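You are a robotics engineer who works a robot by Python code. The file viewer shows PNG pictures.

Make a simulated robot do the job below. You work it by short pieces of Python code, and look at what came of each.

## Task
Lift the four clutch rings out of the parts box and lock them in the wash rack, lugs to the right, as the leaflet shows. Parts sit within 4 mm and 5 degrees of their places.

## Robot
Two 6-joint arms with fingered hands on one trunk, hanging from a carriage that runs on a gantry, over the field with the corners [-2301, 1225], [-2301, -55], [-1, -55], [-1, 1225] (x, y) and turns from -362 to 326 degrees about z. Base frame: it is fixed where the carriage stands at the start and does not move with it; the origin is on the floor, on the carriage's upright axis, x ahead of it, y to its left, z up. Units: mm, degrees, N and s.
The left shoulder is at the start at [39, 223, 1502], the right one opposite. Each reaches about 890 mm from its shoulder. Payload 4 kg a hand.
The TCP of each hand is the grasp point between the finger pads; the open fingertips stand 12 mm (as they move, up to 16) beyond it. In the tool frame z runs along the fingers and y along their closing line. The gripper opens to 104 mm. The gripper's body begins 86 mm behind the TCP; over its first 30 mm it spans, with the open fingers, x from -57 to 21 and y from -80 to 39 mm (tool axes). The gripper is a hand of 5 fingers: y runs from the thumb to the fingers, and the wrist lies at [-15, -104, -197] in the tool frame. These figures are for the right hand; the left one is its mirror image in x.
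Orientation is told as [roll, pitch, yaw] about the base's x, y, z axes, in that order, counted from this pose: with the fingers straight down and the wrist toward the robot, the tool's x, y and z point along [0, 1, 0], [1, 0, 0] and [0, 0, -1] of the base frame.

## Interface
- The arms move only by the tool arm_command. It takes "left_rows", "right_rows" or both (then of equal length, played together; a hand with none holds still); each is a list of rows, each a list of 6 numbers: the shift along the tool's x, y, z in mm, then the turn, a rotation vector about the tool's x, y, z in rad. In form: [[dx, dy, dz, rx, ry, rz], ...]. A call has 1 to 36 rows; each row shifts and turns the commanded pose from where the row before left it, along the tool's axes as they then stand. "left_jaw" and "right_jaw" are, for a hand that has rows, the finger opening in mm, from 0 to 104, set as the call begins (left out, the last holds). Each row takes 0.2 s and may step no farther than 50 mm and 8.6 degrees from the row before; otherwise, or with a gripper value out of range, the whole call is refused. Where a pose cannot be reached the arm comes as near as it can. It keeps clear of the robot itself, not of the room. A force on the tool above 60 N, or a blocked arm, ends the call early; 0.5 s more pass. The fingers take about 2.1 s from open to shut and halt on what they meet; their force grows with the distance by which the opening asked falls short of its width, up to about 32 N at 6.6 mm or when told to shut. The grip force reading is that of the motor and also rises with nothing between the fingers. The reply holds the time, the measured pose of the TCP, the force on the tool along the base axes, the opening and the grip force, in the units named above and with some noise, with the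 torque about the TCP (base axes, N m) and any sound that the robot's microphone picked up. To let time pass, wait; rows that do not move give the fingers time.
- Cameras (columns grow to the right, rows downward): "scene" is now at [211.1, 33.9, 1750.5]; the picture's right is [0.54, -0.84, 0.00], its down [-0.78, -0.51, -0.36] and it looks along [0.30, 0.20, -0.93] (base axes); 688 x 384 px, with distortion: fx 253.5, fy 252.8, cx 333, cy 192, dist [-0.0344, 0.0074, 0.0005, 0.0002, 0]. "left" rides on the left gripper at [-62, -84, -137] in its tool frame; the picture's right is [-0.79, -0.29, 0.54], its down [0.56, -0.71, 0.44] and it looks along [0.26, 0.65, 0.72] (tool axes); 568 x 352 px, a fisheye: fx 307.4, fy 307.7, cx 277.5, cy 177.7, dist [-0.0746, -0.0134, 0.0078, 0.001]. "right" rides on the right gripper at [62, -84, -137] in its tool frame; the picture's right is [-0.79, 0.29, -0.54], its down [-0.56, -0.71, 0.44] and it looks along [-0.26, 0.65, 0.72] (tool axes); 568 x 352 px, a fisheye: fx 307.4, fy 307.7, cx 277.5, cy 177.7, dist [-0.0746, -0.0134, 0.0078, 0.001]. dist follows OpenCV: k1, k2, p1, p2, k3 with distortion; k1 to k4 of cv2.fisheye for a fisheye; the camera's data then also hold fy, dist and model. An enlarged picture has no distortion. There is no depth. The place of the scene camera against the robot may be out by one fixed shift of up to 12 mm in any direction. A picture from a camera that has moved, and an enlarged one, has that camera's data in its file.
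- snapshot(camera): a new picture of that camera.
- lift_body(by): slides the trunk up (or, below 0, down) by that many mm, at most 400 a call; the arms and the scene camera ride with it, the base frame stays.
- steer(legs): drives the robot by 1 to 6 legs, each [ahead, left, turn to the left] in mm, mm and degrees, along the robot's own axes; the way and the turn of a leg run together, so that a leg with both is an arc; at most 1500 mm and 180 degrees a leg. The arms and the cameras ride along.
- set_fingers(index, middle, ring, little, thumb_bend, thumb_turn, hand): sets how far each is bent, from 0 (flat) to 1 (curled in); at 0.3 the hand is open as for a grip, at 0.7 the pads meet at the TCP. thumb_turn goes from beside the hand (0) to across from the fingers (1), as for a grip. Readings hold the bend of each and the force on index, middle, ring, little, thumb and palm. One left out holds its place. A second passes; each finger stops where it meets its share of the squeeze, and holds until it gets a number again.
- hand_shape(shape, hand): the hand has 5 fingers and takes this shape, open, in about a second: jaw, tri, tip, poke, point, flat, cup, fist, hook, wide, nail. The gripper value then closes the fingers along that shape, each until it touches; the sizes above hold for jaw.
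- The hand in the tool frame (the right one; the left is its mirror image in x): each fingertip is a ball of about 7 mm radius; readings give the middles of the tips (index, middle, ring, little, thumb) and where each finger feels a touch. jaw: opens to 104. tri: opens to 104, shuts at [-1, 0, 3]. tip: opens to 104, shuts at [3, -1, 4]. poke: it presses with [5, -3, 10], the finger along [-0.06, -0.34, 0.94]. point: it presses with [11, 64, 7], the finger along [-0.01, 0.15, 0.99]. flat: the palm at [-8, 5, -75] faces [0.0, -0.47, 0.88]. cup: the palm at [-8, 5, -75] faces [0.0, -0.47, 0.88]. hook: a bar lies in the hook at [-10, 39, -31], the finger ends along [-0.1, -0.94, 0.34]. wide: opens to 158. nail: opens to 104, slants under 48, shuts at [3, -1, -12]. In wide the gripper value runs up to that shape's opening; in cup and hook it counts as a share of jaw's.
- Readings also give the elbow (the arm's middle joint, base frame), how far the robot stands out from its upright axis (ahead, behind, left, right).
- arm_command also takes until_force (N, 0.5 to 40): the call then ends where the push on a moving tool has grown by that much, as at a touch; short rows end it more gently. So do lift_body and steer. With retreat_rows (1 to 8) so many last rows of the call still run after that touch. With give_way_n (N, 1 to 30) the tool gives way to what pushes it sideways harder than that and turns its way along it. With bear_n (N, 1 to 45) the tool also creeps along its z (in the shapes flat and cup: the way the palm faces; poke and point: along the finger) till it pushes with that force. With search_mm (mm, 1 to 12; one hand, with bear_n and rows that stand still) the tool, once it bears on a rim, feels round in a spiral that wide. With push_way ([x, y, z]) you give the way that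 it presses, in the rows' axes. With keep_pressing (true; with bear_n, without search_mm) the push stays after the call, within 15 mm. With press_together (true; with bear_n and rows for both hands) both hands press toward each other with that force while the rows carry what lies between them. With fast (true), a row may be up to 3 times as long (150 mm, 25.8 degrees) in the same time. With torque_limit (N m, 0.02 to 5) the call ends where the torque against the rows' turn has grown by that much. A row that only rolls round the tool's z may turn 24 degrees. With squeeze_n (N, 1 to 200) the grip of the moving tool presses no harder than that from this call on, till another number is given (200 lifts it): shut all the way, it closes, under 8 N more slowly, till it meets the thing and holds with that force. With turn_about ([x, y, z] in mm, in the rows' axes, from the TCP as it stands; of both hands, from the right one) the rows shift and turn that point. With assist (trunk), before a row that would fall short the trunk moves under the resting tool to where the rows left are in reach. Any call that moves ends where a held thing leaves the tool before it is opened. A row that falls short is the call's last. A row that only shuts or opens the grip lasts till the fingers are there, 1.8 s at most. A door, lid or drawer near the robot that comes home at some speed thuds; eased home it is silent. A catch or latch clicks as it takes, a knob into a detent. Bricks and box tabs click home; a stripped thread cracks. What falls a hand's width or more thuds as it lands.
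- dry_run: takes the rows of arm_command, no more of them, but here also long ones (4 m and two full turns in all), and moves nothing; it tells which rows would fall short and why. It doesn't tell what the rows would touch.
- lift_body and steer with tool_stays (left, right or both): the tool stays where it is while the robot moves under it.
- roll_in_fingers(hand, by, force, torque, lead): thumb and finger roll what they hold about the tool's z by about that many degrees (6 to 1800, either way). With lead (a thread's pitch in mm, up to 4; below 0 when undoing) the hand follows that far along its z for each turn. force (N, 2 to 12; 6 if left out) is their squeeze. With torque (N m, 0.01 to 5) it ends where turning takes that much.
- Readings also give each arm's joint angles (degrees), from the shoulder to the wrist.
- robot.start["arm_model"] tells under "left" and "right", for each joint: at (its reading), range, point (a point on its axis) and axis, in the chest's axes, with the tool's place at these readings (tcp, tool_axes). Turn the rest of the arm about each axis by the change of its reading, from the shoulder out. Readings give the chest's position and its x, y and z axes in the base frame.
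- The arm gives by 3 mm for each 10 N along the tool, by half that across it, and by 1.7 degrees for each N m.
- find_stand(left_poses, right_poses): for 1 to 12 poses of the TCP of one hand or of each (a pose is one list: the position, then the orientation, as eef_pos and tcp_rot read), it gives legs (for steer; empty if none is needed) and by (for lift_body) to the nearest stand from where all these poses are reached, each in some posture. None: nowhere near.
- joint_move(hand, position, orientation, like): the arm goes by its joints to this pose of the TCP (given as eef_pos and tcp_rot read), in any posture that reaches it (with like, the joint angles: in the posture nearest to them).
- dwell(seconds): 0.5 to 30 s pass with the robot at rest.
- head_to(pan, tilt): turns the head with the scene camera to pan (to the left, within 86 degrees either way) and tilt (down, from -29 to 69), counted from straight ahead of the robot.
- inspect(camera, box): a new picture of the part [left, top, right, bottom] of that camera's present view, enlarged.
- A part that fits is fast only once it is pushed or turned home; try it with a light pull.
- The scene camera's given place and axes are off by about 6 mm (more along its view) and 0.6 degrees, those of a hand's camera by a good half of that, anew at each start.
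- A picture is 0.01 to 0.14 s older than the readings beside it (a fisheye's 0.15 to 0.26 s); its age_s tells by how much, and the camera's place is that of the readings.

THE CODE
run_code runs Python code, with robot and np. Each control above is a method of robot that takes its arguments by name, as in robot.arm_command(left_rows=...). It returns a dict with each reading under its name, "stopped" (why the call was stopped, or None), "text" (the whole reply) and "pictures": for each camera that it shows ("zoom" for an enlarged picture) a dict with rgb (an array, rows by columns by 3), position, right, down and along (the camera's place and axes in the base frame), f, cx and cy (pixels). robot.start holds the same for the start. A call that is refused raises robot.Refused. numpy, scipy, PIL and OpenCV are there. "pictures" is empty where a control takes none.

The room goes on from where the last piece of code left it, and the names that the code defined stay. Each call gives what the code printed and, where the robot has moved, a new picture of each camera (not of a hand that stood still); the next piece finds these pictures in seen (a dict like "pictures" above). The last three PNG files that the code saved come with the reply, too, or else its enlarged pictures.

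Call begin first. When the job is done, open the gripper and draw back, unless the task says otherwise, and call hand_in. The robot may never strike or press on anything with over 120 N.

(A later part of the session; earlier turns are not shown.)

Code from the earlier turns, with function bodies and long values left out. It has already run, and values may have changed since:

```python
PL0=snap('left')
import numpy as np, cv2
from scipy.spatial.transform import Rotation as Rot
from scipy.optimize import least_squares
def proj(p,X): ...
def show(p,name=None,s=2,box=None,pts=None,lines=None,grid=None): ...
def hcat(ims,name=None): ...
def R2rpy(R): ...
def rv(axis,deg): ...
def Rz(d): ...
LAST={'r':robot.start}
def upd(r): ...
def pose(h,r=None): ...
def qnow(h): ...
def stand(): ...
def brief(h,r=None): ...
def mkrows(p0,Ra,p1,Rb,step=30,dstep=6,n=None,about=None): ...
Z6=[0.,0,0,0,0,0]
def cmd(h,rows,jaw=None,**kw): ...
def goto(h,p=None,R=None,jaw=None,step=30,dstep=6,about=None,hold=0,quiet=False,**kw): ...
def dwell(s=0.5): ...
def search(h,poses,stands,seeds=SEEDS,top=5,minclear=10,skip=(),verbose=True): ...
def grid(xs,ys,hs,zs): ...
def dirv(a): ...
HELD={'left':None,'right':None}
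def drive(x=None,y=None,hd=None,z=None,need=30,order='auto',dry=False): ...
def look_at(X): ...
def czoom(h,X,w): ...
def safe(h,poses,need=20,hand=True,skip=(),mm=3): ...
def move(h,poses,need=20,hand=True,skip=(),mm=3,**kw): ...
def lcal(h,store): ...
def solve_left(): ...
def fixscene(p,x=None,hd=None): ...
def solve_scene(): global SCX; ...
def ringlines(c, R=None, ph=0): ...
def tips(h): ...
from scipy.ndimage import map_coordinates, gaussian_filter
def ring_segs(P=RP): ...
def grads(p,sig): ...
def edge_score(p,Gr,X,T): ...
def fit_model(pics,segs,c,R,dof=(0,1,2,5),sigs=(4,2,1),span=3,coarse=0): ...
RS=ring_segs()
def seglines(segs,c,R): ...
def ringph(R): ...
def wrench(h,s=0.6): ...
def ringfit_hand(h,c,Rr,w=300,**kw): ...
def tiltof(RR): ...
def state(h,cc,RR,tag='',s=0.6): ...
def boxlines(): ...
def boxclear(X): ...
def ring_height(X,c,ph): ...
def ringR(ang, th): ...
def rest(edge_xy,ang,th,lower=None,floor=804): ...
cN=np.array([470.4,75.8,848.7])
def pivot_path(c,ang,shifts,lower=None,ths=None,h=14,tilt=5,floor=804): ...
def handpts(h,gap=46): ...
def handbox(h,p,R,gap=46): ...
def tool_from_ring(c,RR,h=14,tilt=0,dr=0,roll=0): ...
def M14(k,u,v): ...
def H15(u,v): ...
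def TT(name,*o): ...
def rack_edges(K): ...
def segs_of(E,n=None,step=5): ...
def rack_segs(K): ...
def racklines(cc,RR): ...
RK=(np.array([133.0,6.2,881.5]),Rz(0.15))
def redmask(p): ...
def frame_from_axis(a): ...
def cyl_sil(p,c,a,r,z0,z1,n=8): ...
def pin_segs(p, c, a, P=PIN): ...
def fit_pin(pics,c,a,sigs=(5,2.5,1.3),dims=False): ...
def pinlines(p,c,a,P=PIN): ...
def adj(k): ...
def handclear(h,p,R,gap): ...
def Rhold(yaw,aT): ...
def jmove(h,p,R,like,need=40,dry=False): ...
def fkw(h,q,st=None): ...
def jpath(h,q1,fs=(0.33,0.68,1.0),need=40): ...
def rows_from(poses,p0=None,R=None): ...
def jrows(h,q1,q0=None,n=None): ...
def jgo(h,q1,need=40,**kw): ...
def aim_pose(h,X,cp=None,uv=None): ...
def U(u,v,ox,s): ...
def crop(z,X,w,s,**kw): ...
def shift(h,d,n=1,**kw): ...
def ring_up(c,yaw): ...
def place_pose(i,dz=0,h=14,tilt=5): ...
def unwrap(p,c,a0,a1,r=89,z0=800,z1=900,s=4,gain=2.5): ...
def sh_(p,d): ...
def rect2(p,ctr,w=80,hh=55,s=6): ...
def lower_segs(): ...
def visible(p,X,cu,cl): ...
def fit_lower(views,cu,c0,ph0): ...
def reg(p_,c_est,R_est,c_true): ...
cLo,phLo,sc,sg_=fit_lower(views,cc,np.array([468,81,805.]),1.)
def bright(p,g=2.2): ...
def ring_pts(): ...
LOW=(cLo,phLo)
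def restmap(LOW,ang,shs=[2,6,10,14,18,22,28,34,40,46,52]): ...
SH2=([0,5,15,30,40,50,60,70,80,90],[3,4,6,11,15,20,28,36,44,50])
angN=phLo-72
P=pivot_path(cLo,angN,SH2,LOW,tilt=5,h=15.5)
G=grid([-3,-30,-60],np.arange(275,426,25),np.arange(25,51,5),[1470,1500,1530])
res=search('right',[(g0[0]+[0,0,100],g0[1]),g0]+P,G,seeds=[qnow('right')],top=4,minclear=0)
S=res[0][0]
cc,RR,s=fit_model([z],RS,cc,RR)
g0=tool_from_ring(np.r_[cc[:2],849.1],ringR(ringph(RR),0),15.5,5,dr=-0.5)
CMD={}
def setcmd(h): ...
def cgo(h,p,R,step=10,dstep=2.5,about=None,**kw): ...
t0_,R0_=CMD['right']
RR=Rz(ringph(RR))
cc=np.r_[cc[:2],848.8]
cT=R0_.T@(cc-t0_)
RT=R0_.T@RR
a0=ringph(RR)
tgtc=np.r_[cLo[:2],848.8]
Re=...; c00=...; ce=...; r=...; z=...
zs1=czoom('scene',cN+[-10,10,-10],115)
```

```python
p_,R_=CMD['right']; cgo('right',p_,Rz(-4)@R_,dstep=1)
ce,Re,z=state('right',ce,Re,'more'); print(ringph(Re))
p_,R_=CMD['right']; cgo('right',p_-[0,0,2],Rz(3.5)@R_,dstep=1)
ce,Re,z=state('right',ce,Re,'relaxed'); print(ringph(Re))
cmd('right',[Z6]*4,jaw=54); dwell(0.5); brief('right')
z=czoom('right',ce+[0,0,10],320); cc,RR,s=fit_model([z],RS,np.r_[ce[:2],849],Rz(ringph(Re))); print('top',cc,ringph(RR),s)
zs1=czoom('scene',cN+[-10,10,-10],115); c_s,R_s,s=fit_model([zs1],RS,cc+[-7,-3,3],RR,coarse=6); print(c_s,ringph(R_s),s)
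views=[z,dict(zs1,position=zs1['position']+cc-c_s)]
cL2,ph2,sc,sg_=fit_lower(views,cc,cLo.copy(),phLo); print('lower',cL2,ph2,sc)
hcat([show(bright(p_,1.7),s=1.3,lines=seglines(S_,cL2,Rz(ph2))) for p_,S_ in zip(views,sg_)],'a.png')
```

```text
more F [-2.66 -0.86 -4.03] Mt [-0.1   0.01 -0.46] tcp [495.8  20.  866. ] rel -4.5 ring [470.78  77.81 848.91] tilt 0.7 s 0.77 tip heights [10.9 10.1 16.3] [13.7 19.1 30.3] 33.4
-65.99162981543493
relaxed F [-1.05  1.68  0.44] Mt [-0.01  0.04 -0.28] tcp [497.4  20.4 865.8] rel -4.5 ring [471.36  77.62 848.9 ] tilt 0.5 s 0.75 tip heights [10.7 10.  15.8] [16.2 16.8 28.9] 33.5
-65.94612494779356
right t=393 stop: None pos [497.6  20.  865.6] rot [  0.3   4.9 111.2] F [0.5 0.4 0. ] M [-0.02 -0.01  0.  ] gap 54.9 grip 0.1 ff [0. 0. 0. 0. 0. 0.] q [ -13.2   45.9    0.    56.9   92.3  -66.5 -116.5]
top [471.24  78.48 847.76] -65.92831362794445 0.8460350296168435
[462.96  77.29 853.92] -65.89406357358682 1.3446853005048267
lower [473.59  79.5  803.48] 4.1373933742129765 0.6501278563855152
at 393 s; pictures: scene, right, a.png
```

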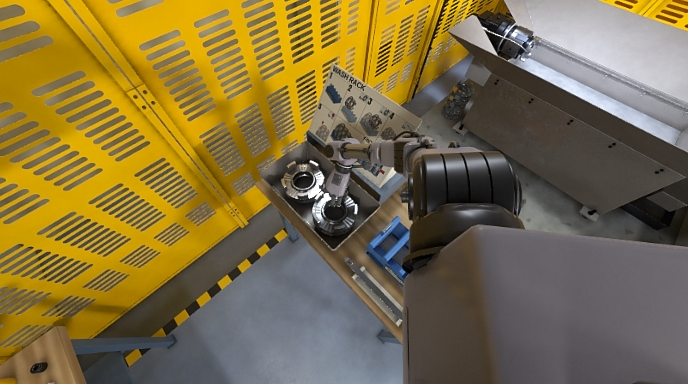

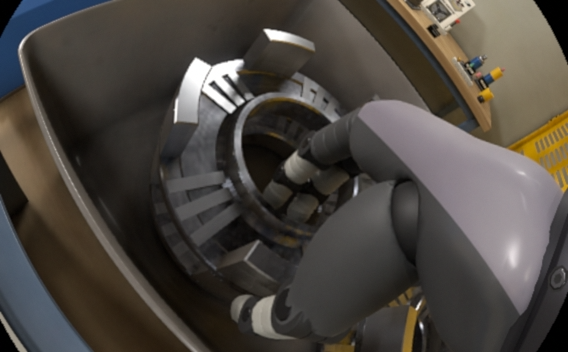

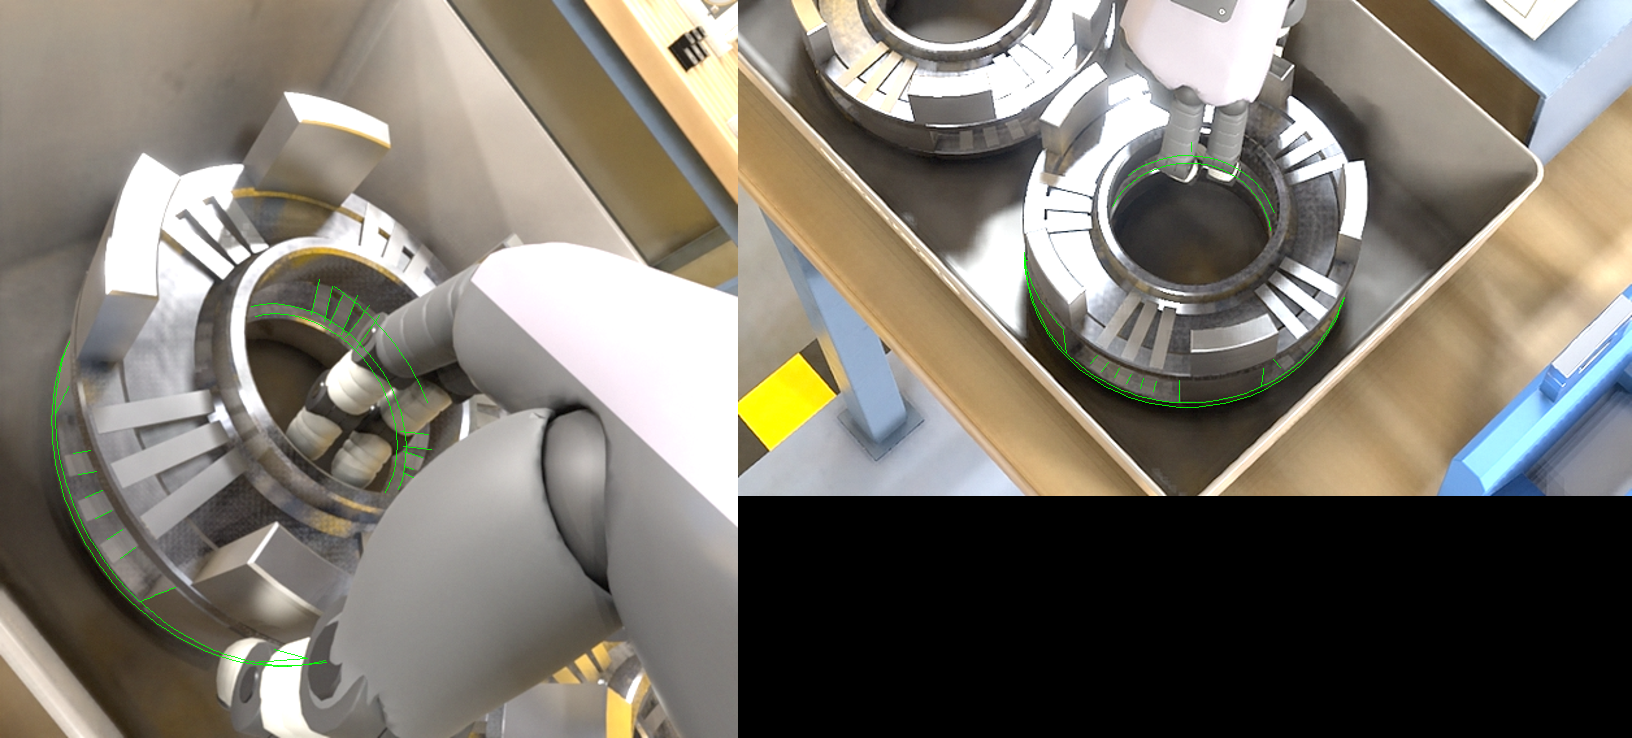

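```python
WR=19.3
PV={}
def pv_start(h,cc,RR,LOWx,ang,SHx,floor=None,org=None):
    setcmd(h); t,R=CMD[h]
    PV.clear(); PV.update(h=h,LOW=LOWx,ang=ang,SH=SHx,dz=0.,th=0.,floor=floor,org=np.array(org if org is not None else LOWx[0][:2]),cT=R.T@(cc-t),RT=R.T@RR,dph=(ringph(RR)-ang+36)%72-36)
    PV['RT']=R.T@Rz(ang+PV['dph']); PV['ce']=(PV['cT'].copy(),PV['RT'].copy())
    c,_=pv_ring(0.01); PV['z0']=cc[2]-c[2]; print('z0',PV['z0'],'dph',PV['dph'])
def pv_ring(th):
    u=dirv(PV['ang'])[:2]; sh=np.interp(th,*PV['SH'])
    c,RR_,ct,bc=rest(PV['org']-u*(89-sh),PV['ang'],max(th,0.01),PV['LOW'],PV['floor']); return c,RR_
def pv_tool(th):
    c,RR_=pv_ring(th); Rn=RR_@Rz(PV['dph'])@PV['RT'].T
    return c+[0,0,PV['z0']+PV['dz']]-Rn@PV['cT'],Rn
def pv_meas(tag):
    h=PV['h']; F,M,R=wrench(h,0.5); t=pose(h)[0]; r=LAST['r']
    ce,Re,sc,z=ringfit_hand(h,t+R@PV['ce'][0],R@PV['ce'][1],w=320,sigs=(3,1.5)); PV['ce']=(R.T@(ce-t),R.T@Re); PV['z']=z; PV['w']=(ce,Re)
    T=tips(h); hts=np.array([(Re.T@(x-ce))[2] for x in (T[0],T[1],T[4])]); Mt=R.T@M; Fl=Rz(-PV['ang'])@F
    print('%s dz %.1f F(u,t,z) %s Mt %s tilt %.1f rel %.1f roll %.1f tips %s ff %s gap %.1f s %.2f'%(tag,PV['dz'],Fl.round(1),Mt.round(2),tiltof(Re),np.degrees(np.arcsin((Re.T@R)[2,1])),np.degrees(np.arcsin((Re.T@R)[2,0])),hts.round(1),np.array(r[h+'_finger forces'])[[0,1,4]],r[h+'_finger_gap'],sc))
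    return F,Mt,hts
def pv_run(ths,Mt0=-0.15):
    h=PV['h']
    for th in ths:
        for rep in range(3):
            r=cgo(h,*pv_tool(th),step=5,dstep=1.5); PV['th']=th
            if r['stopped']: return False
            F,Mt,hts=pv_meas('th %.0f'%th)
            tgt=Mt0*np.cos(np.radians(th)); e=Mt[0]-tgt; k=0.045/max(np.cos(np.radians(th)),0.2)
            PV['dz']-=float(np.clip(0.6*e/k,-3,3))
            if hts[:2].mean()>17.5 or hts[:2].mean()<4 or hts[2]<8 or np.hypot(F[0],F[1])>10: print('abort'); return False
            if abs(e)<0.25: break
    return True
def pv_show(name='a.png'):
    ce,Re=PV['w']; zs_=czoom('scene',ce+[0,0,10],150)
    hcat([show(PV['z'],s=1.1,lines=seglines(RS,ce,Re),pts=tips(PV['h'])),show(bright(zs_,1.4),s=1.6)],name)
cc=np.r_[cc[:2],848.8]; RR=Rz(ringph(RR))
g0=tool_from_ring(cc,ringR(-66.8,0),16.3,3,dr=-0.5)
goto('right',g0[0],g0[1],step=3,dstep=1.5,until_force=5)
cmd('right',[Z6]*7,jaw=0); dwell(0.5)
LOW=(np.array([473.6,79.3,806.3]),4.2)
pv_start('right',cc,RR,LOW,4.2-72,SH2); pv_meas('start'); PV['dz']=4
ok=pv_run([1,3,6,10,14,18,22,26,30]); pv_show()
```

```text
right t=394 stop: None pos [498.   18.8 864.2] rot [ -0.2   3.1 113.3] F [ 0.3 -0.5  0.4] M [ 0.01 -0.03 -0.03] gap 54.9 grip 0.2 ff [0.  0.  0.1 0.  0.1 0. ] q [ -10.7   45.6    0.    52.5   93.4  -69.3 -122.1]
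   > right joints allow a turn about the tool's z of: [60.0, -70.0]
z0 -0.014501736912507113 dph 1.8716863720555494
start dz 0.0 F(u,t,z) [-2.1 -0.3 -0.2] Mt [-0.03  0.    0.05] tilt 0.6 rel -2.8 roll 0.0 tips [ 9.   9.7 12.8] ff [17.2 15.7 30.7] gap 35.5 s 0.73
th 1 dz 4.0 F(u,t,z) [ -2.1  -0.  -11.4] Mt [-0.02 -0.03 -0.02] tilt 1.3 rel -2.6 roll 0.4 tips [10.1 10.9 13.6] ff [16.2 15.  28.3] gap 34.7 s 0.74
th 3 dz 2.3 F(u,t,z) [ -1.5   0.1 -10.8] Mt [-0.13 -0.01  0.02] tilt 2.9 rel -3.0 roll 0.5 tips [ 9.8 10.5 13.7] ff [16.3 15.2 28.7] gap 35.0 s 0.74
th 6 dz 1.9 F(u,t,z) [ -2.1  -1.  -11.2] Mt [ 0.01 -0.   -0.13] tilt 6.7 rel -2.5 roll 0.2 tips [10.7 11.1 14.4] ff [16.2 16.  27.9] gap 34.7 s 0.71
th 10 dz -0.2 F(u,t,z) [ -1.9  -0.7 -10.9] Mt [-0.08  0.03 -0.1 ] tilt 9.8 rel -3.1 roll -0.1 tips [10.3 10.7 14.5] ff [16.4 16.  27.9] gap 34.7 s 0.70
th 14 dz -1.1 F(u,t,z) [ -1.4  -0.2 -10. ] Mt [-0.15  0.01 -0.04] tilt 13.6 rel -3.2 roll 0.0 tips [10.8 10.9 15.1] ff [17.6 17.1 30. ] gap 34.6 s 0.71
th 18 dz -1.1 F(u,t,z) [ -2.7  -0.6 -10.1] Mt [-0.21 -0.02  0.05] tilt 17.1 rel -3.6 roll -0.0 tips [10.9 10.9 15.5] ff [18.7 17.4 29.6] gap 34.6 s 0.71
th 22 dz -0.2 F(u,t,z) [ -2.2  -0.1 -10.5] Mt [-0.19  0.01  0.01] tilt 21.2 rel -3.4 roll 0.2 tips [11.2 10.8 14.4] ff [18.9 17.9 29.5] gap 34.4 s 0.70
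th 26 dz 0.4 F(u,t,z) [ -2.    0.6 -10.3] Mt [-0.18  0.04  0.09] tilt 25.7 rel -3.2 roll -0.1 tips [11.  10.7 14.8] ff [19.4 17.8 29.6] gap 34.4 s 0.67
th 30 dz 1.0 F(u,t,z) [ -2.7  -0.2 -12.1] Mt [-0.16  0.02  0.04] tilt 29.7 rel -3.0 roll 0.2 tips [11.2 10.8 14.6] ff [20.2 18.6 28.8] gap 34.6 s 0.65
at 410 s; pictures: scene, right, a.png
```

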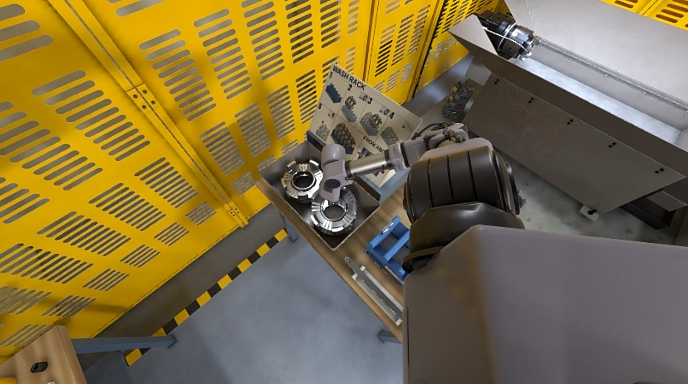

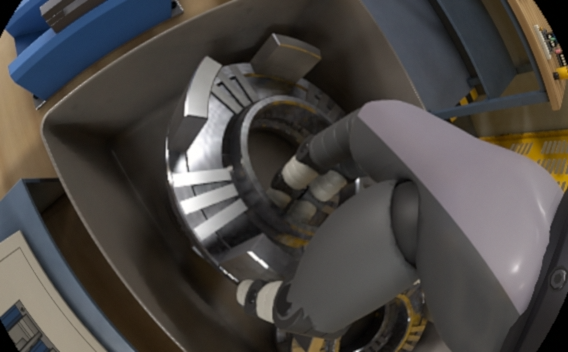

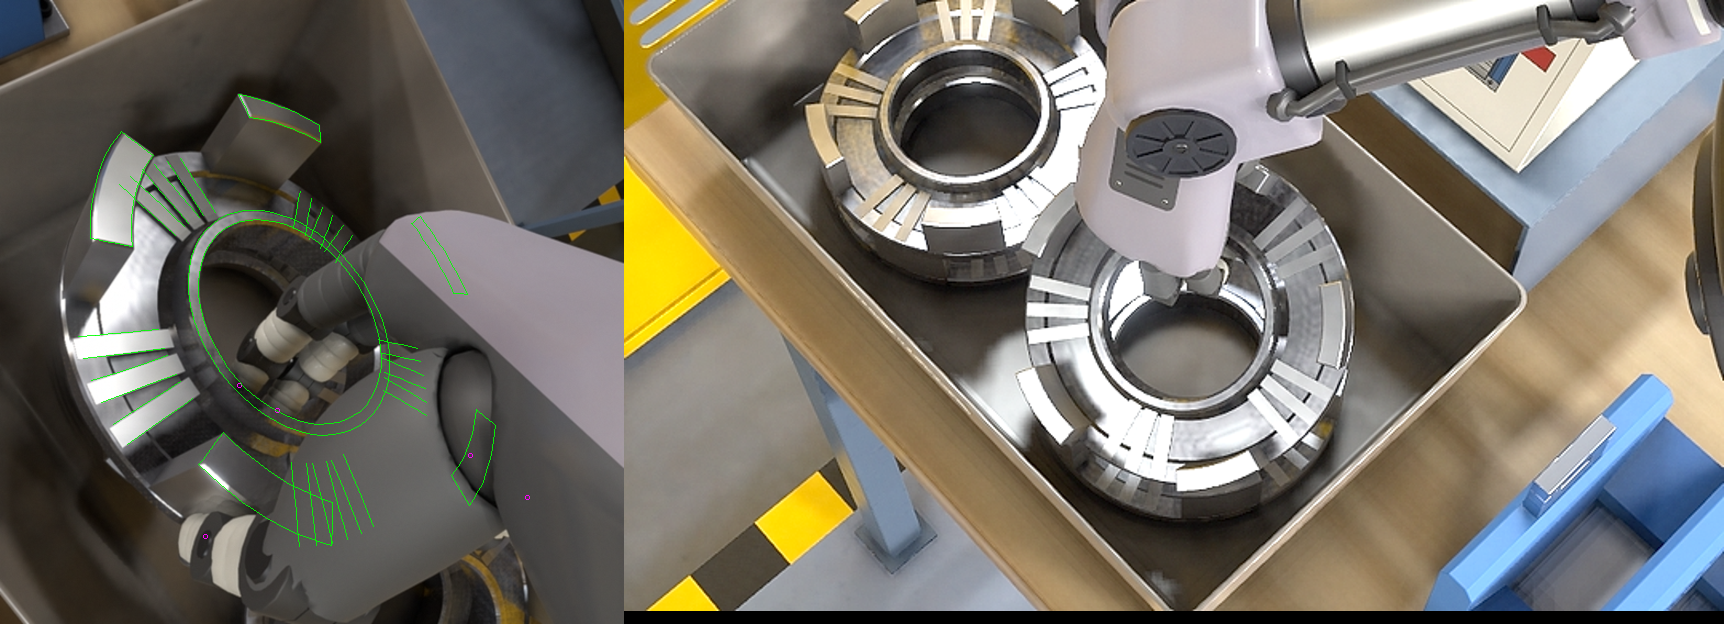

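```python
ok=pv_run([34,38,42,46,50,54,58,62,66,70]); brief('right'); pv_show()
```

```text
th 34 dz 1.3 F(u,t,z) [ -3.5   0.1 -11.8] Mt [-0.15 -0.03  0.08] tilt 33.8 rel -2.8 roll -0.1 tips [11.3 11.1 14.7] ff [20.7 18.9 28.4] gap 34.8 s 0.63
th 38 dz 1.6 F(u,t,z) [  0.5  -0.7 -13.4] Mt [ 0.23 -0.05  0.02] tilt 38.6 rel -2.8 roll 1.7 tips [ 9.9  9.3 15.3] ff [20.4 18.8 27. ] gap 34.8 s 0.37
th 38 dz -1.4 F(u,t,z) [ 3.8 -1.  -8.9] Mt [-0.   -0.04 -0.02] tilt 38.4 rel -2.9 roll 3.8 tips [10.9  9.  14.6] ff [17.7 17.1 28.6] gap 34.5 s 0.38
th 42 dz -2.6 F(u,t,z) [ 3.8 -1.1 -8.1] Mt [-0.09 -0.05 -0.07] tilt 42.4 rel -3.0 roll 6.7 tips [15.4 12.9 18.6] ff [17.6 17.1 29.1] gap 34.6 s 0.40
th 46 dz -2.8 F(u,t,z) [ 4.  -1.3 -7.2] Mt [-0.17 -0.07 -0.08] tilt 46.2 rel -2.8 roll 7.1 tips [15.4 12.8 18.5] ff [17.3 17.3 29.3] gap 34.6 s 0.39
th 50 dz -2.2 F(u,t,z) [ 3.7 -1.5 -6.9] Mt [-0.07 -0.01 -0.12] tilt 49.5 rel -3.6 roll 6.9 tips [15.6 12.9 18.7] ff [18.2 17.2 28.3] gap 34.8 s 0.39
th 54 dz -2.4 F(u,t,z) [ 4.5 -1.5 -6.2] Mt [-0.12 -0.03  0.02] tilt 56.8 rel -0.2 roll 7.5 tips [14.2 11.1 13.8] ff [17.9 16.4 29.3] gap 34.8 s 0.41
th 58 dz -2.2 F(u,t,z) [ 4.7 -1.  -5.8] Mt [-0.13 -0.09 -0.01] tilt 59.3 rel -1.3 roll 5.4 tips [15.9 13.4 16.9] ff [17.9 17.1 29.9] gap 34.8 s 0.45
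th 62 dz -1.9 F(u,t,z) [ 3.7 -1.9 -5.1] Mt [-0.24 -0.07  0.01] tilt 62.7 rel -2.0 roll 5.8 tips [16.2 14.2 18.9] ff [17.7 17.5 29.9] gap 34.8 s 0.45
th 66 dz -0.8 F(u,t,z) [ 2.9 -1.8 -5.2] Mt [-0.29 -0.12 -0.01] tilt 66.3 rel -2.0 roll 7.0 tips [17.4 16.1 19.7] ff [17.9 16.4 28.8] gap 34.4 s 0.46
th 70 dz 0.4 F(u,t,z) [  0.3  -1.2 -10.8] Mt [-0.25 -0.11 -0.05] tilt 70.4 rel -2.0 roll 6.9 tips [17.1 14.2 19.9] ff [20.1 18.1 25.9] gap 34.2 s 0.46
right t=427 stop: None pos [468.5  91.2 987.5] rot [  5.   72.4 118. ] F [ -1.3  -1.  -10.9] M [0.23 0.11 0.11] gap 34.2 grip 31.8 ff [20.1 18.1  0.   0.  25.9  0. ] q [-16.7  11.2   0.   97.  -22.3 -93.3 -70.4]
at 427 s; pictures: scene, right, a.png
```

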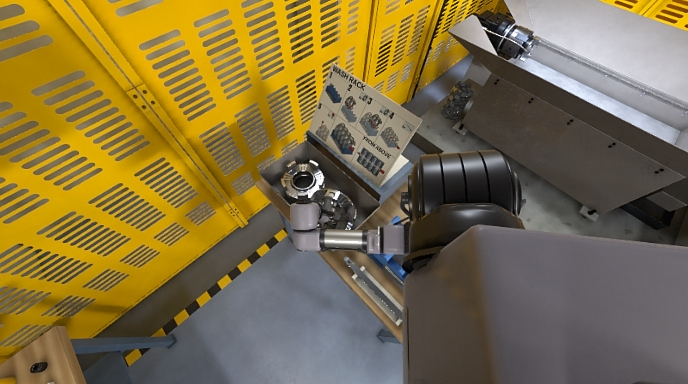

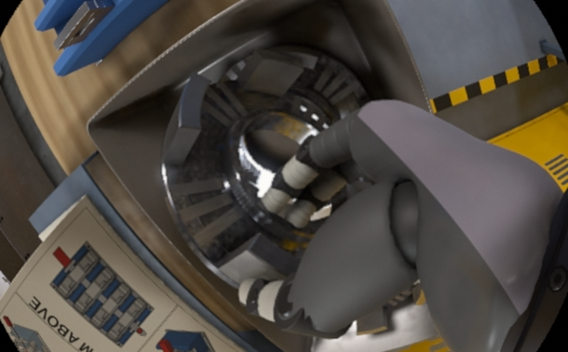

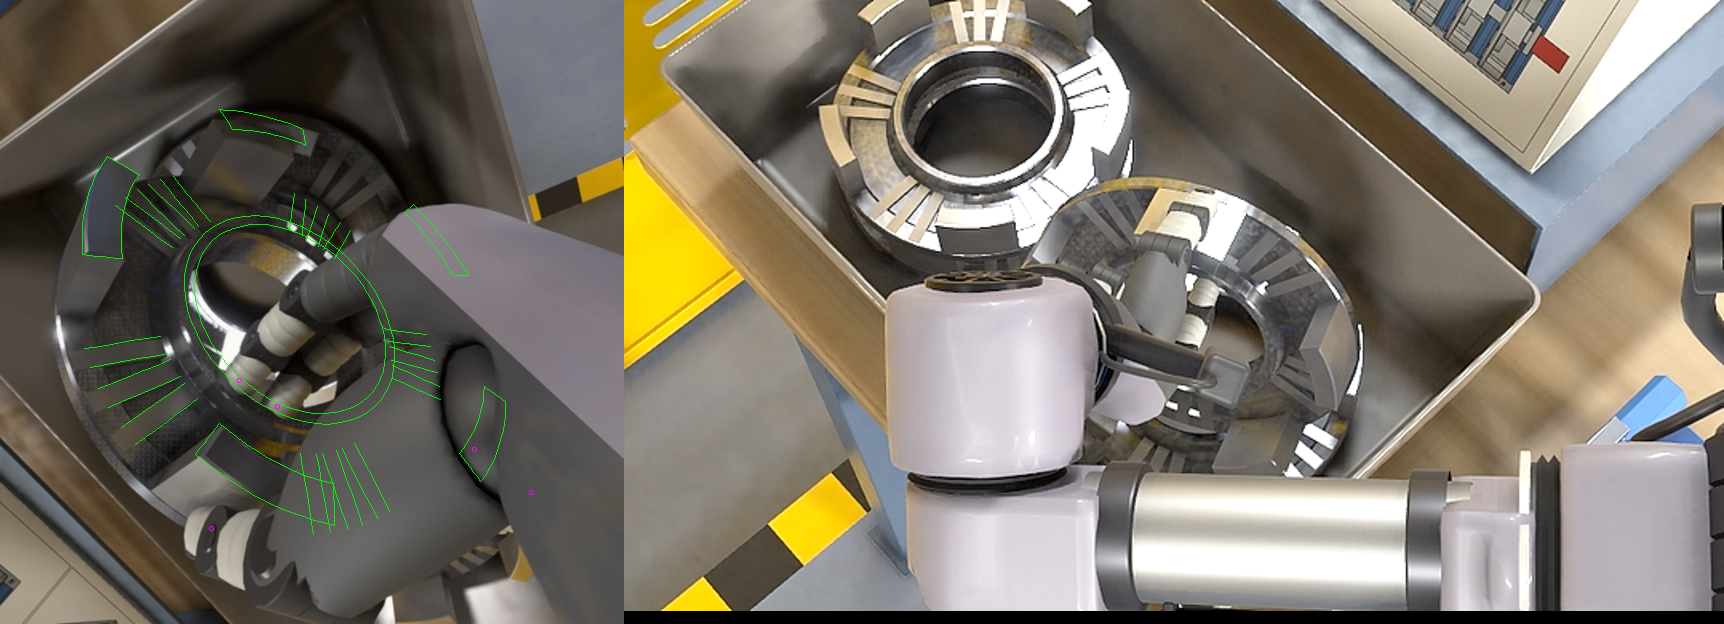

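```python
def grads(p,sig):
    a=np.log(p['rgb'].astype(np.float32)+10)
    G=[np.stack([gaussian_filter(a[...,c],sig,order=o) for c in range(3)]) for o in [(0,1),(1,0)]]
    m=np.sqrt((G[0]**2+G[1]**2).sum(0)); n=gaussian_filter(m,12)+0.004
    return [G[0]/n*0.5,G[1]/n*0.5]
def handmask_segs(h,z,segs,c,R):
    # drop model edges hidden behind the own hand
    full=dict(z); full.update({k:PL0[k] for k in ['f','cx','cy','fy','dist','model']})
    uv=proj(full,segs[0]@R.T+c)
    if h=='left': uv[:,0]=2*277.5-uv[:,0]
    poly=np.array([[600,200],[385,95],[350,108],[305,135],[275,170],[258,205],[290,235],[300,255],[270,285],[235,282],[232,305],[260,360],[600,360]],np.float32)
    m=np.array([cv2.pointPolygonTest(poly,(float(a),float(b)),False)<0 for a,b in uv]); return segs[0][m],segs[1][m]
def ringfit_hand(h,c,Rr,w=300,**kw):
    z=czoom(h,c+Rr@[0,0,15],w); S=handmask_segs(h,z,RS,c,Rr); cc,RR,s=fit_model([z],S,c,Rr,dof=range(6),**kw); return cc,RR,s,z
PV['ce']=(PV['cT']+[0,0,1.2],PV['RT'].copy())
pv_meas('refit'); ce,Re=PV['w']
hcat([show(bright(PV['z'],2),s=1.5,lines=seglines(handmask_segs('right',PV['z'],RS,ce,Re),ce,Re),pts=tips('right'))],'a.png')
```

```text
refit dz 1.4 F(u,t,z) [  0.9  -1.7 -11. ] Mt [-0.29 -0.06 -0.  ] tilt 69.8 rel -2.6 roll -0.2 tips [ 8.7  8.  13.1] ff [20.1 18.3 25.9] gap 34.2 s 0.56
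at 427 s; pictures: scene, a.png
```

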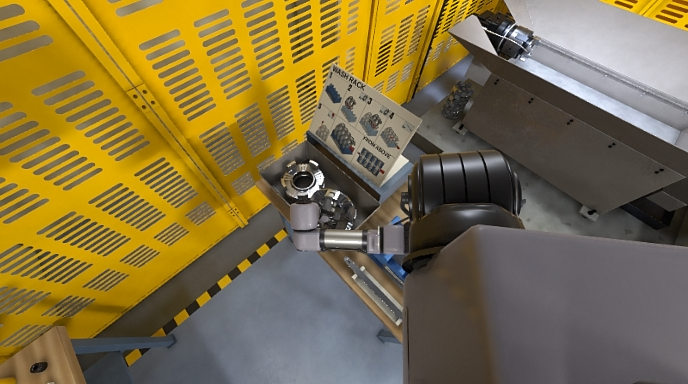

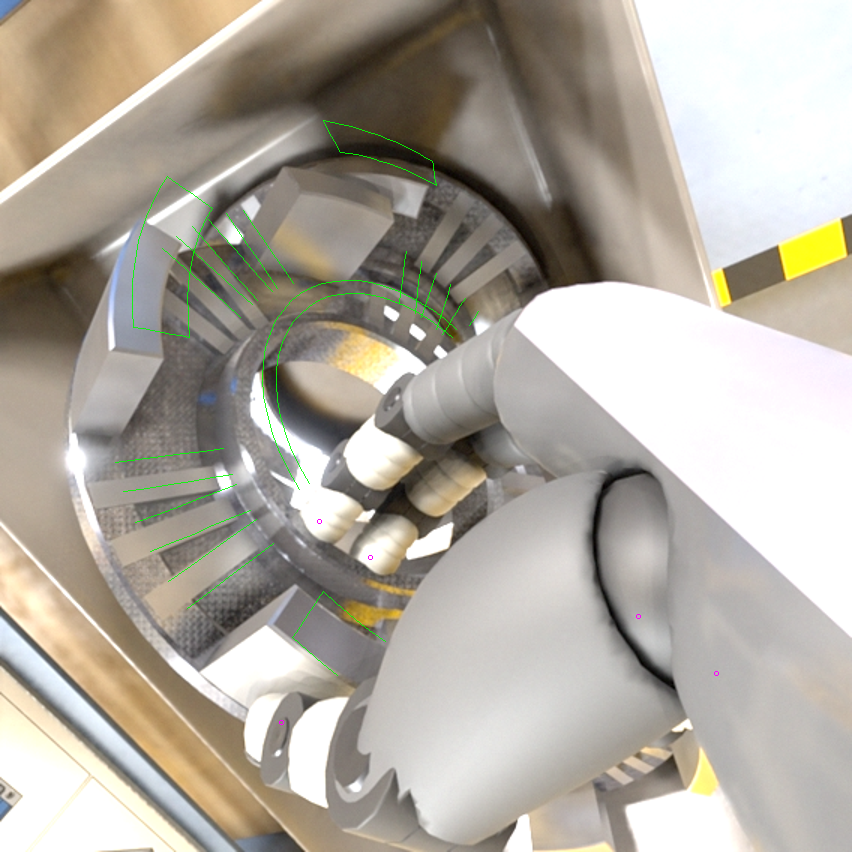

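```python
CORN=np.array([np.r_[dirv(72*k+sd*14.3)[:2]*r_,44.5] for k in range(5) for sd in [-1,1] for r_ in [77.5,89]])
def fit_corners(z,c,R,pairs,s=1.5):
    uv=(proj(z,CORN@R.T+c)+.5)*s-.5; idx=[int(np.argmin(np.linalg.norm(uv-np.array(a),axis=1))) for a,b in pairs]; tg=(np.array([b for a,b in pairs])+.5)/s-.5
    f=lambda x:(proj(z,CORN[idx]@(R@Rot.from_rotvec(x[3:]).as_matrix()).T+c+x[:3])-tg).ravel()
    o=least_squares(f,np.zeros(6),x_scale=[1,1,1,.01,.01,.01]); print('res',np.abs(o.fun).max()); return c+o.x[:3],R@Rot.from_rotvec(o.x[3:]).as_matrix()
pairs=[((168,178),(135,222)),((212,207),(178,240)),((188,337),(163,357)),((133,326),(110,350)),((323,121),(288,167)),((433,162),(390,192)),((437,185),(392,222)),((340,152),(300,193)),((323,592),(297,587)),((294,635),(268,625))]
c3,R3=fit_corners(PV['z'],ce,Re,pairs)
t,R=pose('right'); print([np.round(R3.T@(x-c3),1) for x in tips('right')],tiltof(R3))
PV['ce']=(R.T@(c3-t),R.T@R3); pv_meas('refit2'); ce,Re=PV['w']
print([np.round(Re.T@(x-ce),1) for x in tips('right')],ce,LAST['r']['right_touch'],LAST['r']['right_fingertips'])
zs_=czoom('scene',ce+[0,0,10],130); zl=czoom('left',ce,60)
hcat([show(bright(PV['z'],2),s=1.3,lines=seglines(handmask_segs('right',PV['z'],RS,ce,Re),ce,Re),pts=tips('right')),show(bright(zs_,1.5),s=1.6,lines=[l for l in ringlines(ce+[-7,-2,4],Re)[:3]])],'a.png')
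```

```text
res 3.4216452249397946
[array([ 38.4, -10. ,  18.9]), array([38.8,  8.1, 17.1]), array([73.6, 28.1, 86.5]), array([77.2, 44.8, 88.2]), array([91.5, -3.5, 18.9])] 73.97820202161215
refit2 dz 1.4 F(u,t,z) [  0.5  -1.4 -11.7] Mt [-0.26 -0.09 -0.01] tilt 74.1 rel 1.7 roll 3.0 tips [20.1 18.5 20.1] ff [20.2 18.2 25.8] gap 34.2 s 0.82
[array([39.1, -9.6, 20.1]), array([39.5,  8.5, 18.5]), array([74.4, 27.8, 88. ]), array([77.9, 44.5, 89.9]), array([92.2, -3.1, 20.1])] [469.16  87.36 916.12] [[9.2, 25.1, 3.8], [-11.6, 25.7, 4.6], None, None, [-0.5, -21.3, 3.5]] [[8.4, 28.1, 4.3], [-9.8, 28.3, 5.0], [-26.6, -3.8, -66.5], [-43.3, -6.7, -69.3], [0.1, -24.7, 2.3]]
at 428 s; pictures: scene, a.png
```

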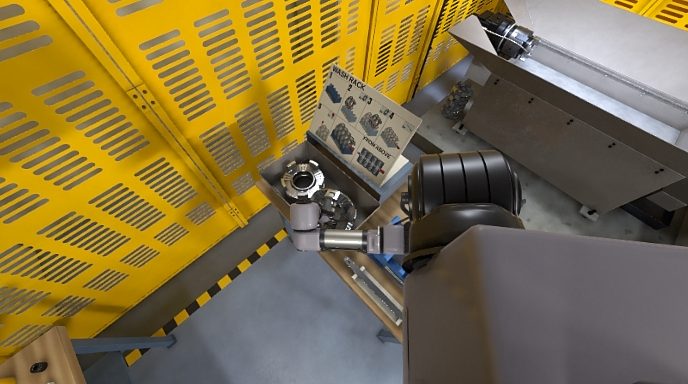

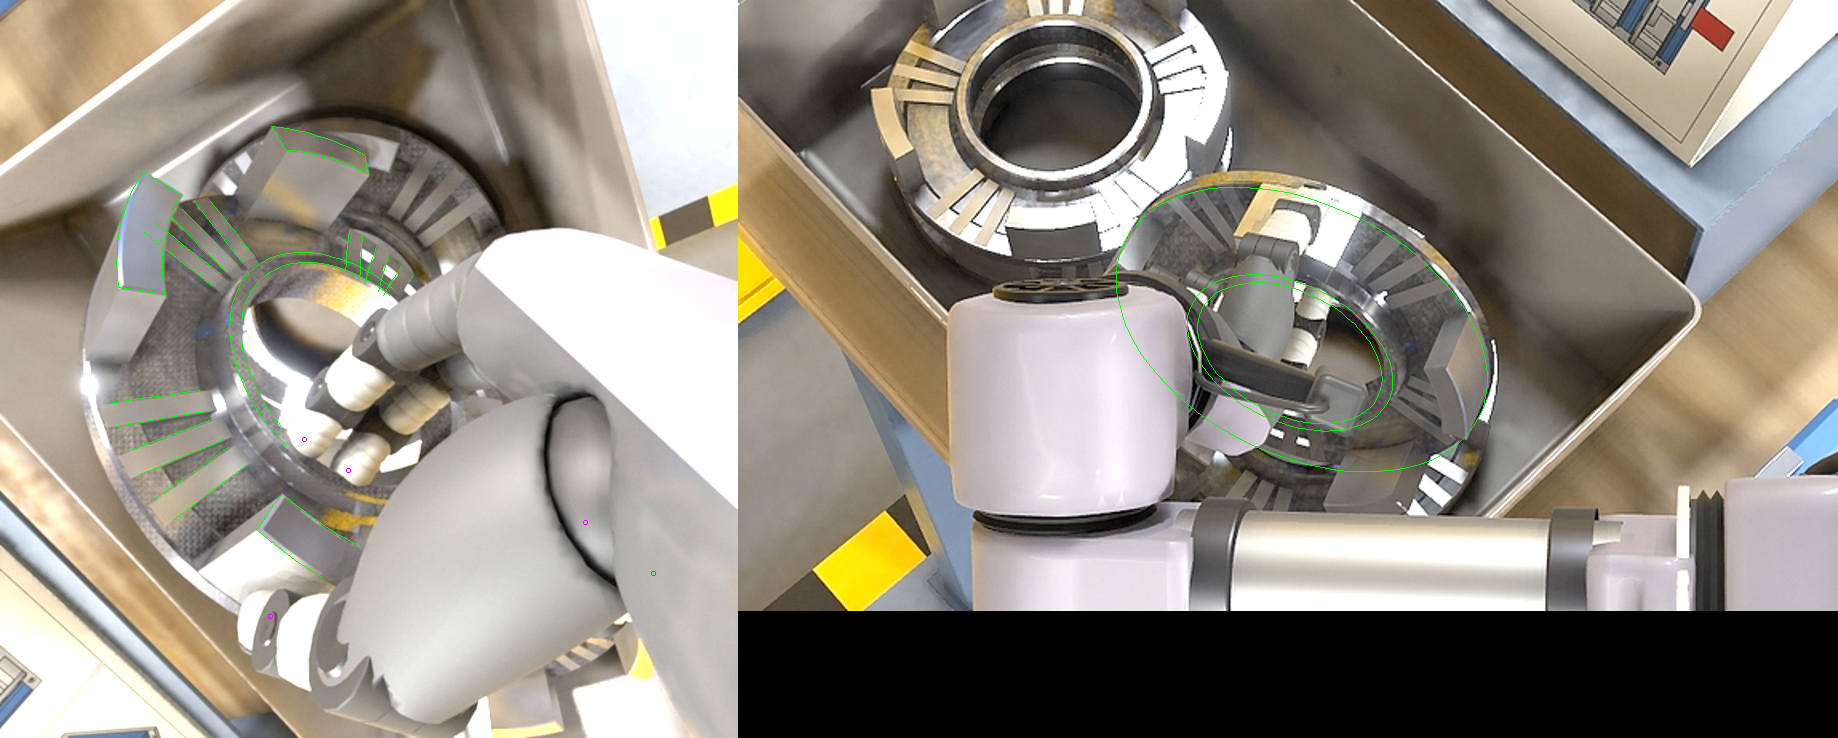

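```python
def about_rot(h,X,axis,deg,d=(0,0,0),**kw):
    p_,R_=CMD[h]; t=pose(h)[0]; A=rv(axis,deg); X=np.array(X)+(p_-t)
    return cgo(h,X+A@(p_-X)+np.array(d,float),A@R_,step=3,dstep=1.0,**kw)
axT=-dirv(PV['ang']+90)
for k in range(4):
    ce,Re=PV['w']; edge=ce+Re@[-89,0,12]
    about_rot('right',edge,axT,2.8,[0,0,0.8]); F,Mt,hts=pv_meas('r%d'%k)
    if hts[:2].mean()>21 or Mt[0]>0.25: break
else:
    for k in range(6):
        cgo('right',CMD['right'][0]+[0,0,2],CMD['right'][1],step=1); F,Mt,hts=pv_meas('up%d'%k)
        if hts[:2].mean()>21.3 or Mt[0]>0.3: break
brief('right'); pv_show()
```

```text
r0 dz 1.4 F(u,t,z) [ 1.6 -2.  -9.5] Mt [-0.24 -0.06 -0.13] tilt 77.0 rel 1.7 roll 3.0 tips [20.4 19.1 20.4] ff [19.  18.9 26.2] gap 34.2 s 0.82
r1 dz 1.4 F(u,t,z) [ 2.4 -3.7 -8.3] Mt [-0.2  -0.06 -0.18] tilt 80.2 rel 1.7 roll 3.3 tips [20.5 18.8 19.6] ff [18.1 18.7 26.7] gap 34.2 s 0.81
r2 dz 1.4 F(u,t,z) [ 3.  -3.5 -5.2] Mt [-0.19 -0.04 -0.1 ] tilt 82.8 rel 1.6 roll 3.0 tips [20.4 20.3 20.8] ff [17.5 18.6 28.7] gap 34.1 s 0.81
r3 dz 1.4 F(u,t,z) [ 3.  -3.8 -3.8] Mt [-0.12  0.01 -0.1 ] tilt 85.4 rel 1.7 roll 2.4 tips [20.2 20.3 20.5] ff [17.2 18.1 29.6] gap 34.1 s 0.82
up0 dz 1.4 F(u,t,z) [  2.   -1.9 -10. ] Mt [-0.06 -0.03 -0.03] tilt 85.8 rel 1.9 roll 1.7 tips [20.4 19.4 20.6] ff [20.1 19.  27.5] gap 34.5 s 0.80
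up1 dz 1.4 F(u,t,z) [  0.7  -1.5 -13.8] Mt [-0.15 -0.01 -0.03] tilt 86.0 rel 2.2 roll 2.1 tips [21.3 18.9 20.4] ff [21.6 19.9 25.4] gap 35.4 s 0.81
up2 dz 1.4 F(u,t,z) [  0.   -0.8 -16.8] Mt [-0.17 -0.   -0.01] tilt 86.3 rel 2.5 roll 2.1 tips [21.4 18.9 20.1] ff [22.9 21.1 25.2] gap 36.3 s 0.80
up3 dz 1.4 F(u,t,z) [ -0.3   0.2 -18.5] Mt [-0.15  0.01  0.05] tilt 87.0 rel 3.3 roll 1.7 tips [20.5 19.9 20.2] ff [23.8 22.3 24.8] gap 36.9 s 0.80
up4 dz 1.4 F(u,t,z) [  0.    0.1 -19.4] Mt [-0.17 -0.    0.08] tilt 87.5 rel 3.8 roll 1.7 tips [20.2 18.7 19.4] ff [24.4 22.6 24.5] gap 37.7 s 0.80
up5 dz 1.4 F(u,t,z) [ -0.    0.2 -19.4] Mt [-0.15 -0.06  0.04] tilt 87.5 rel 3.8 roll 1.5 tips [20.2 18.9 19.5] ff [24.4 22.5 24.6] gap 37.7 s 0.80
right t=441 stop: None pos [ 456.9  120.5 1005.2] rot [ 14.7  83.5 127.4] F [  0.7  -0.6 -20.1] M [0.16 0.02 0.05] gap 37.7 grip 31.6 ff [24.4 22.5  0.   0.  24.6  0. ] q [-12.9   2.4   0.   90.1 -41.5 -94.3 -70.1]
at 441 s; pictures: scene, right, a.png
```

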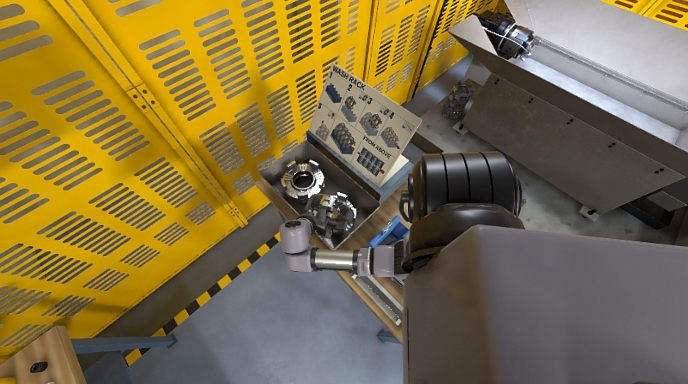

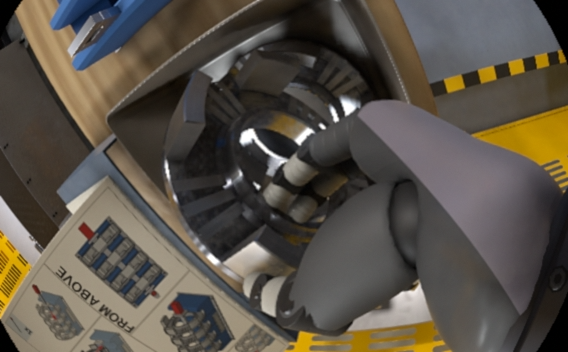

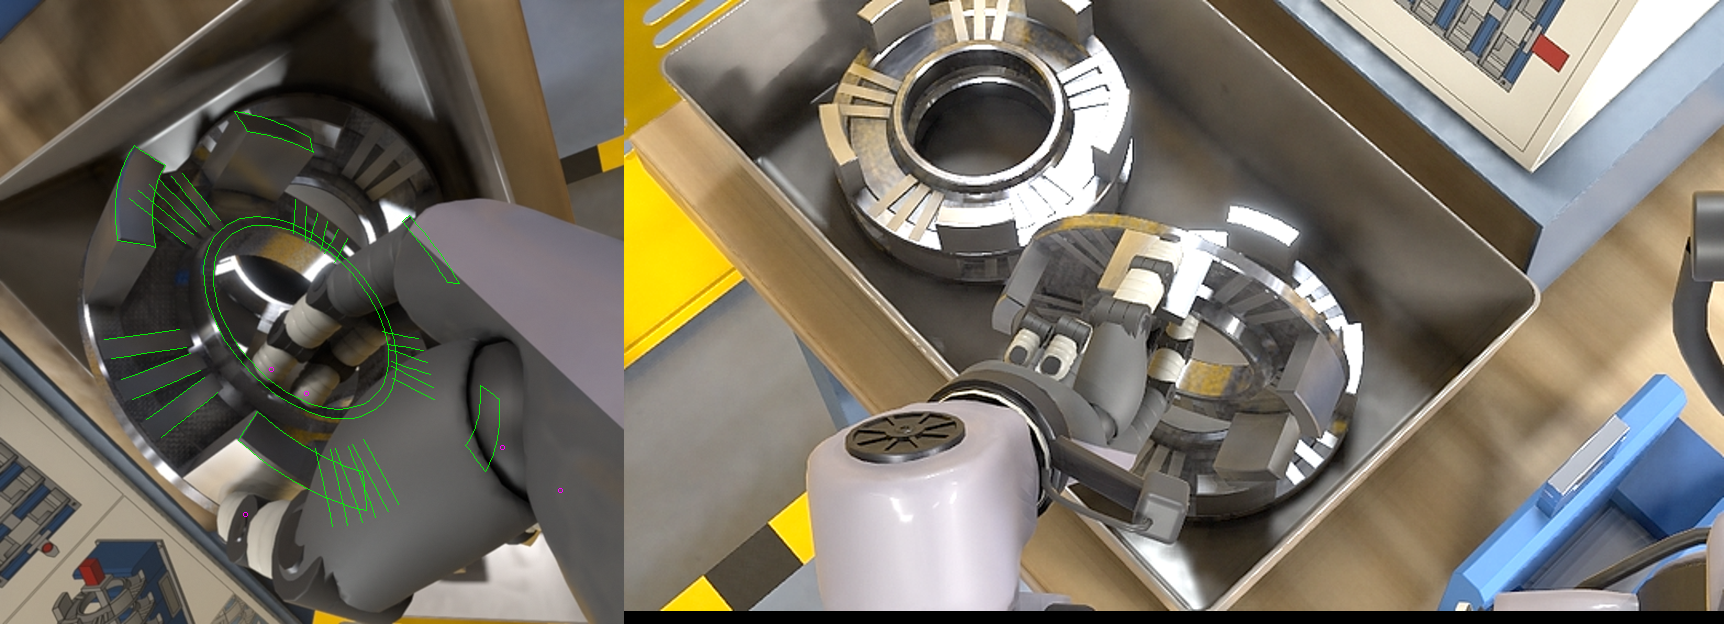

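```python
HELD['right']=[([0,y_,-5],48) for y_ in (20,110)]+[([x_,66,-5],48) for x_ in (-45,45)]
cgo('right',CMD['right'][0]+[0,0,45],CMD['right'][1],step=4); pv_meas('lift45')
r=upd(robot.lift_body(by=75,until_force=15)); print(r['stopped'],stand()); setcmd('right'); pv_meas('trunk')
cT,RT=PV['ce']
def slot_ring(i,dz=0,dx=0,ph=0):
    return RK[0]*[1,1,0]+RK[1]@[(1.5-i)*69+23.2+dx,0,0]+[0,0,907.3+dz],RK[1]@ringR(0,90)
def tool_for(c,RR_,grip): Rn=RR_@grip[1].T; return c-Rn@grip[0],Rn
pl=tool_for(*slot_ring(0),PV['ce']); print(pl[0],R2rpy(pl[1]))
G=grid(np.arange(-650,-299,50),np.arange(0,301,50),[40],[1400,1450,1500,1550])
res=search('right',[(pl[0]+[0,0,130],pl[1]),pl,(pl[0]+[-60,0,10],pl[1])],G,seeds=[[0,30,0,100,-20,-60,-110]],top=6,minclear=0)
print(PV['w'][0],qnow('right'))
```

```text
lift45 dz 1.4 F(u,t,z) [ -0.4  -0.1 -19.3] Mt [-0.14 -0.05  0.03] tilt 87.4 rel 3.7 roll 1.5 tips [19.8 18.6 19.4] ff [24.5 22.5 24.7] gap 37.8 s 0.82
None (-6.4, 324.9, np.float64(39.96989327067803), 1601.6)
trunk dz 1.4 F(u,t,z) [  0.    0.3 -19.5] Mt [-0.18  0.04  0.09] tilt 88.1 rel 4.4 roll 1.6 tips [18.3 17.5 16.7] ff [24.2 22.4 24.7] gap 38.0 s 0.84
[238.98   3.92 977.58] [-32.82  84.7  145.8 ]
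  n 138
   [-600.  150.   40. 1450.] mm 40 sv 60 cl 86 [   9.   38.    0.   86.    6.  -58. -132.] [  -0.   29.    0.   79.   -8.  -43. -123.]
   [-600.  200.   40. 1400.] mm 42 sv 65 cl 85 [  -0.   54.    0.   94.   17.  -58. -124.] [  -9.   42.    0.   90.    1.  -47. -118.]
   [-600.  200.   40. 1450.] mm 41 sv 59 cl 86 [   1.   47.    0.   88.   12.  -53. -127.] [  -6.   35.    0.   80.   -4.  -39. -120.]
   [-600.  250.   40. 1450.] mm 40 sv 55 cl 85 [  -8.   56.    0.   87.   18.  -45. -121.] [ -12.   42.    0.   79.   -0.  -34. -116.]
   [-600.  100.   40. 1400.] mm 36 sv 75 cl 88 [  17.   33.    0.   90.    3.  -68. -136.] [   4.   25.    0.   87.   -9.  -55. -128.]
   [-600.  100.   40. 1450.] mm 37 sv 59 cl 85 [  15.   30.    0.   84.   -1.  -61. -135.] [   5.   22.    0.   77.  -13.  -46. -125.]
[ 463.91  102.33 1055.99] [ -13.6    3.3    0.    99.4  -41.4 -100.8  -75.8]
at 451 s; pictures: scene, right, left, 755_zoom.png, 759_zoom.png
```

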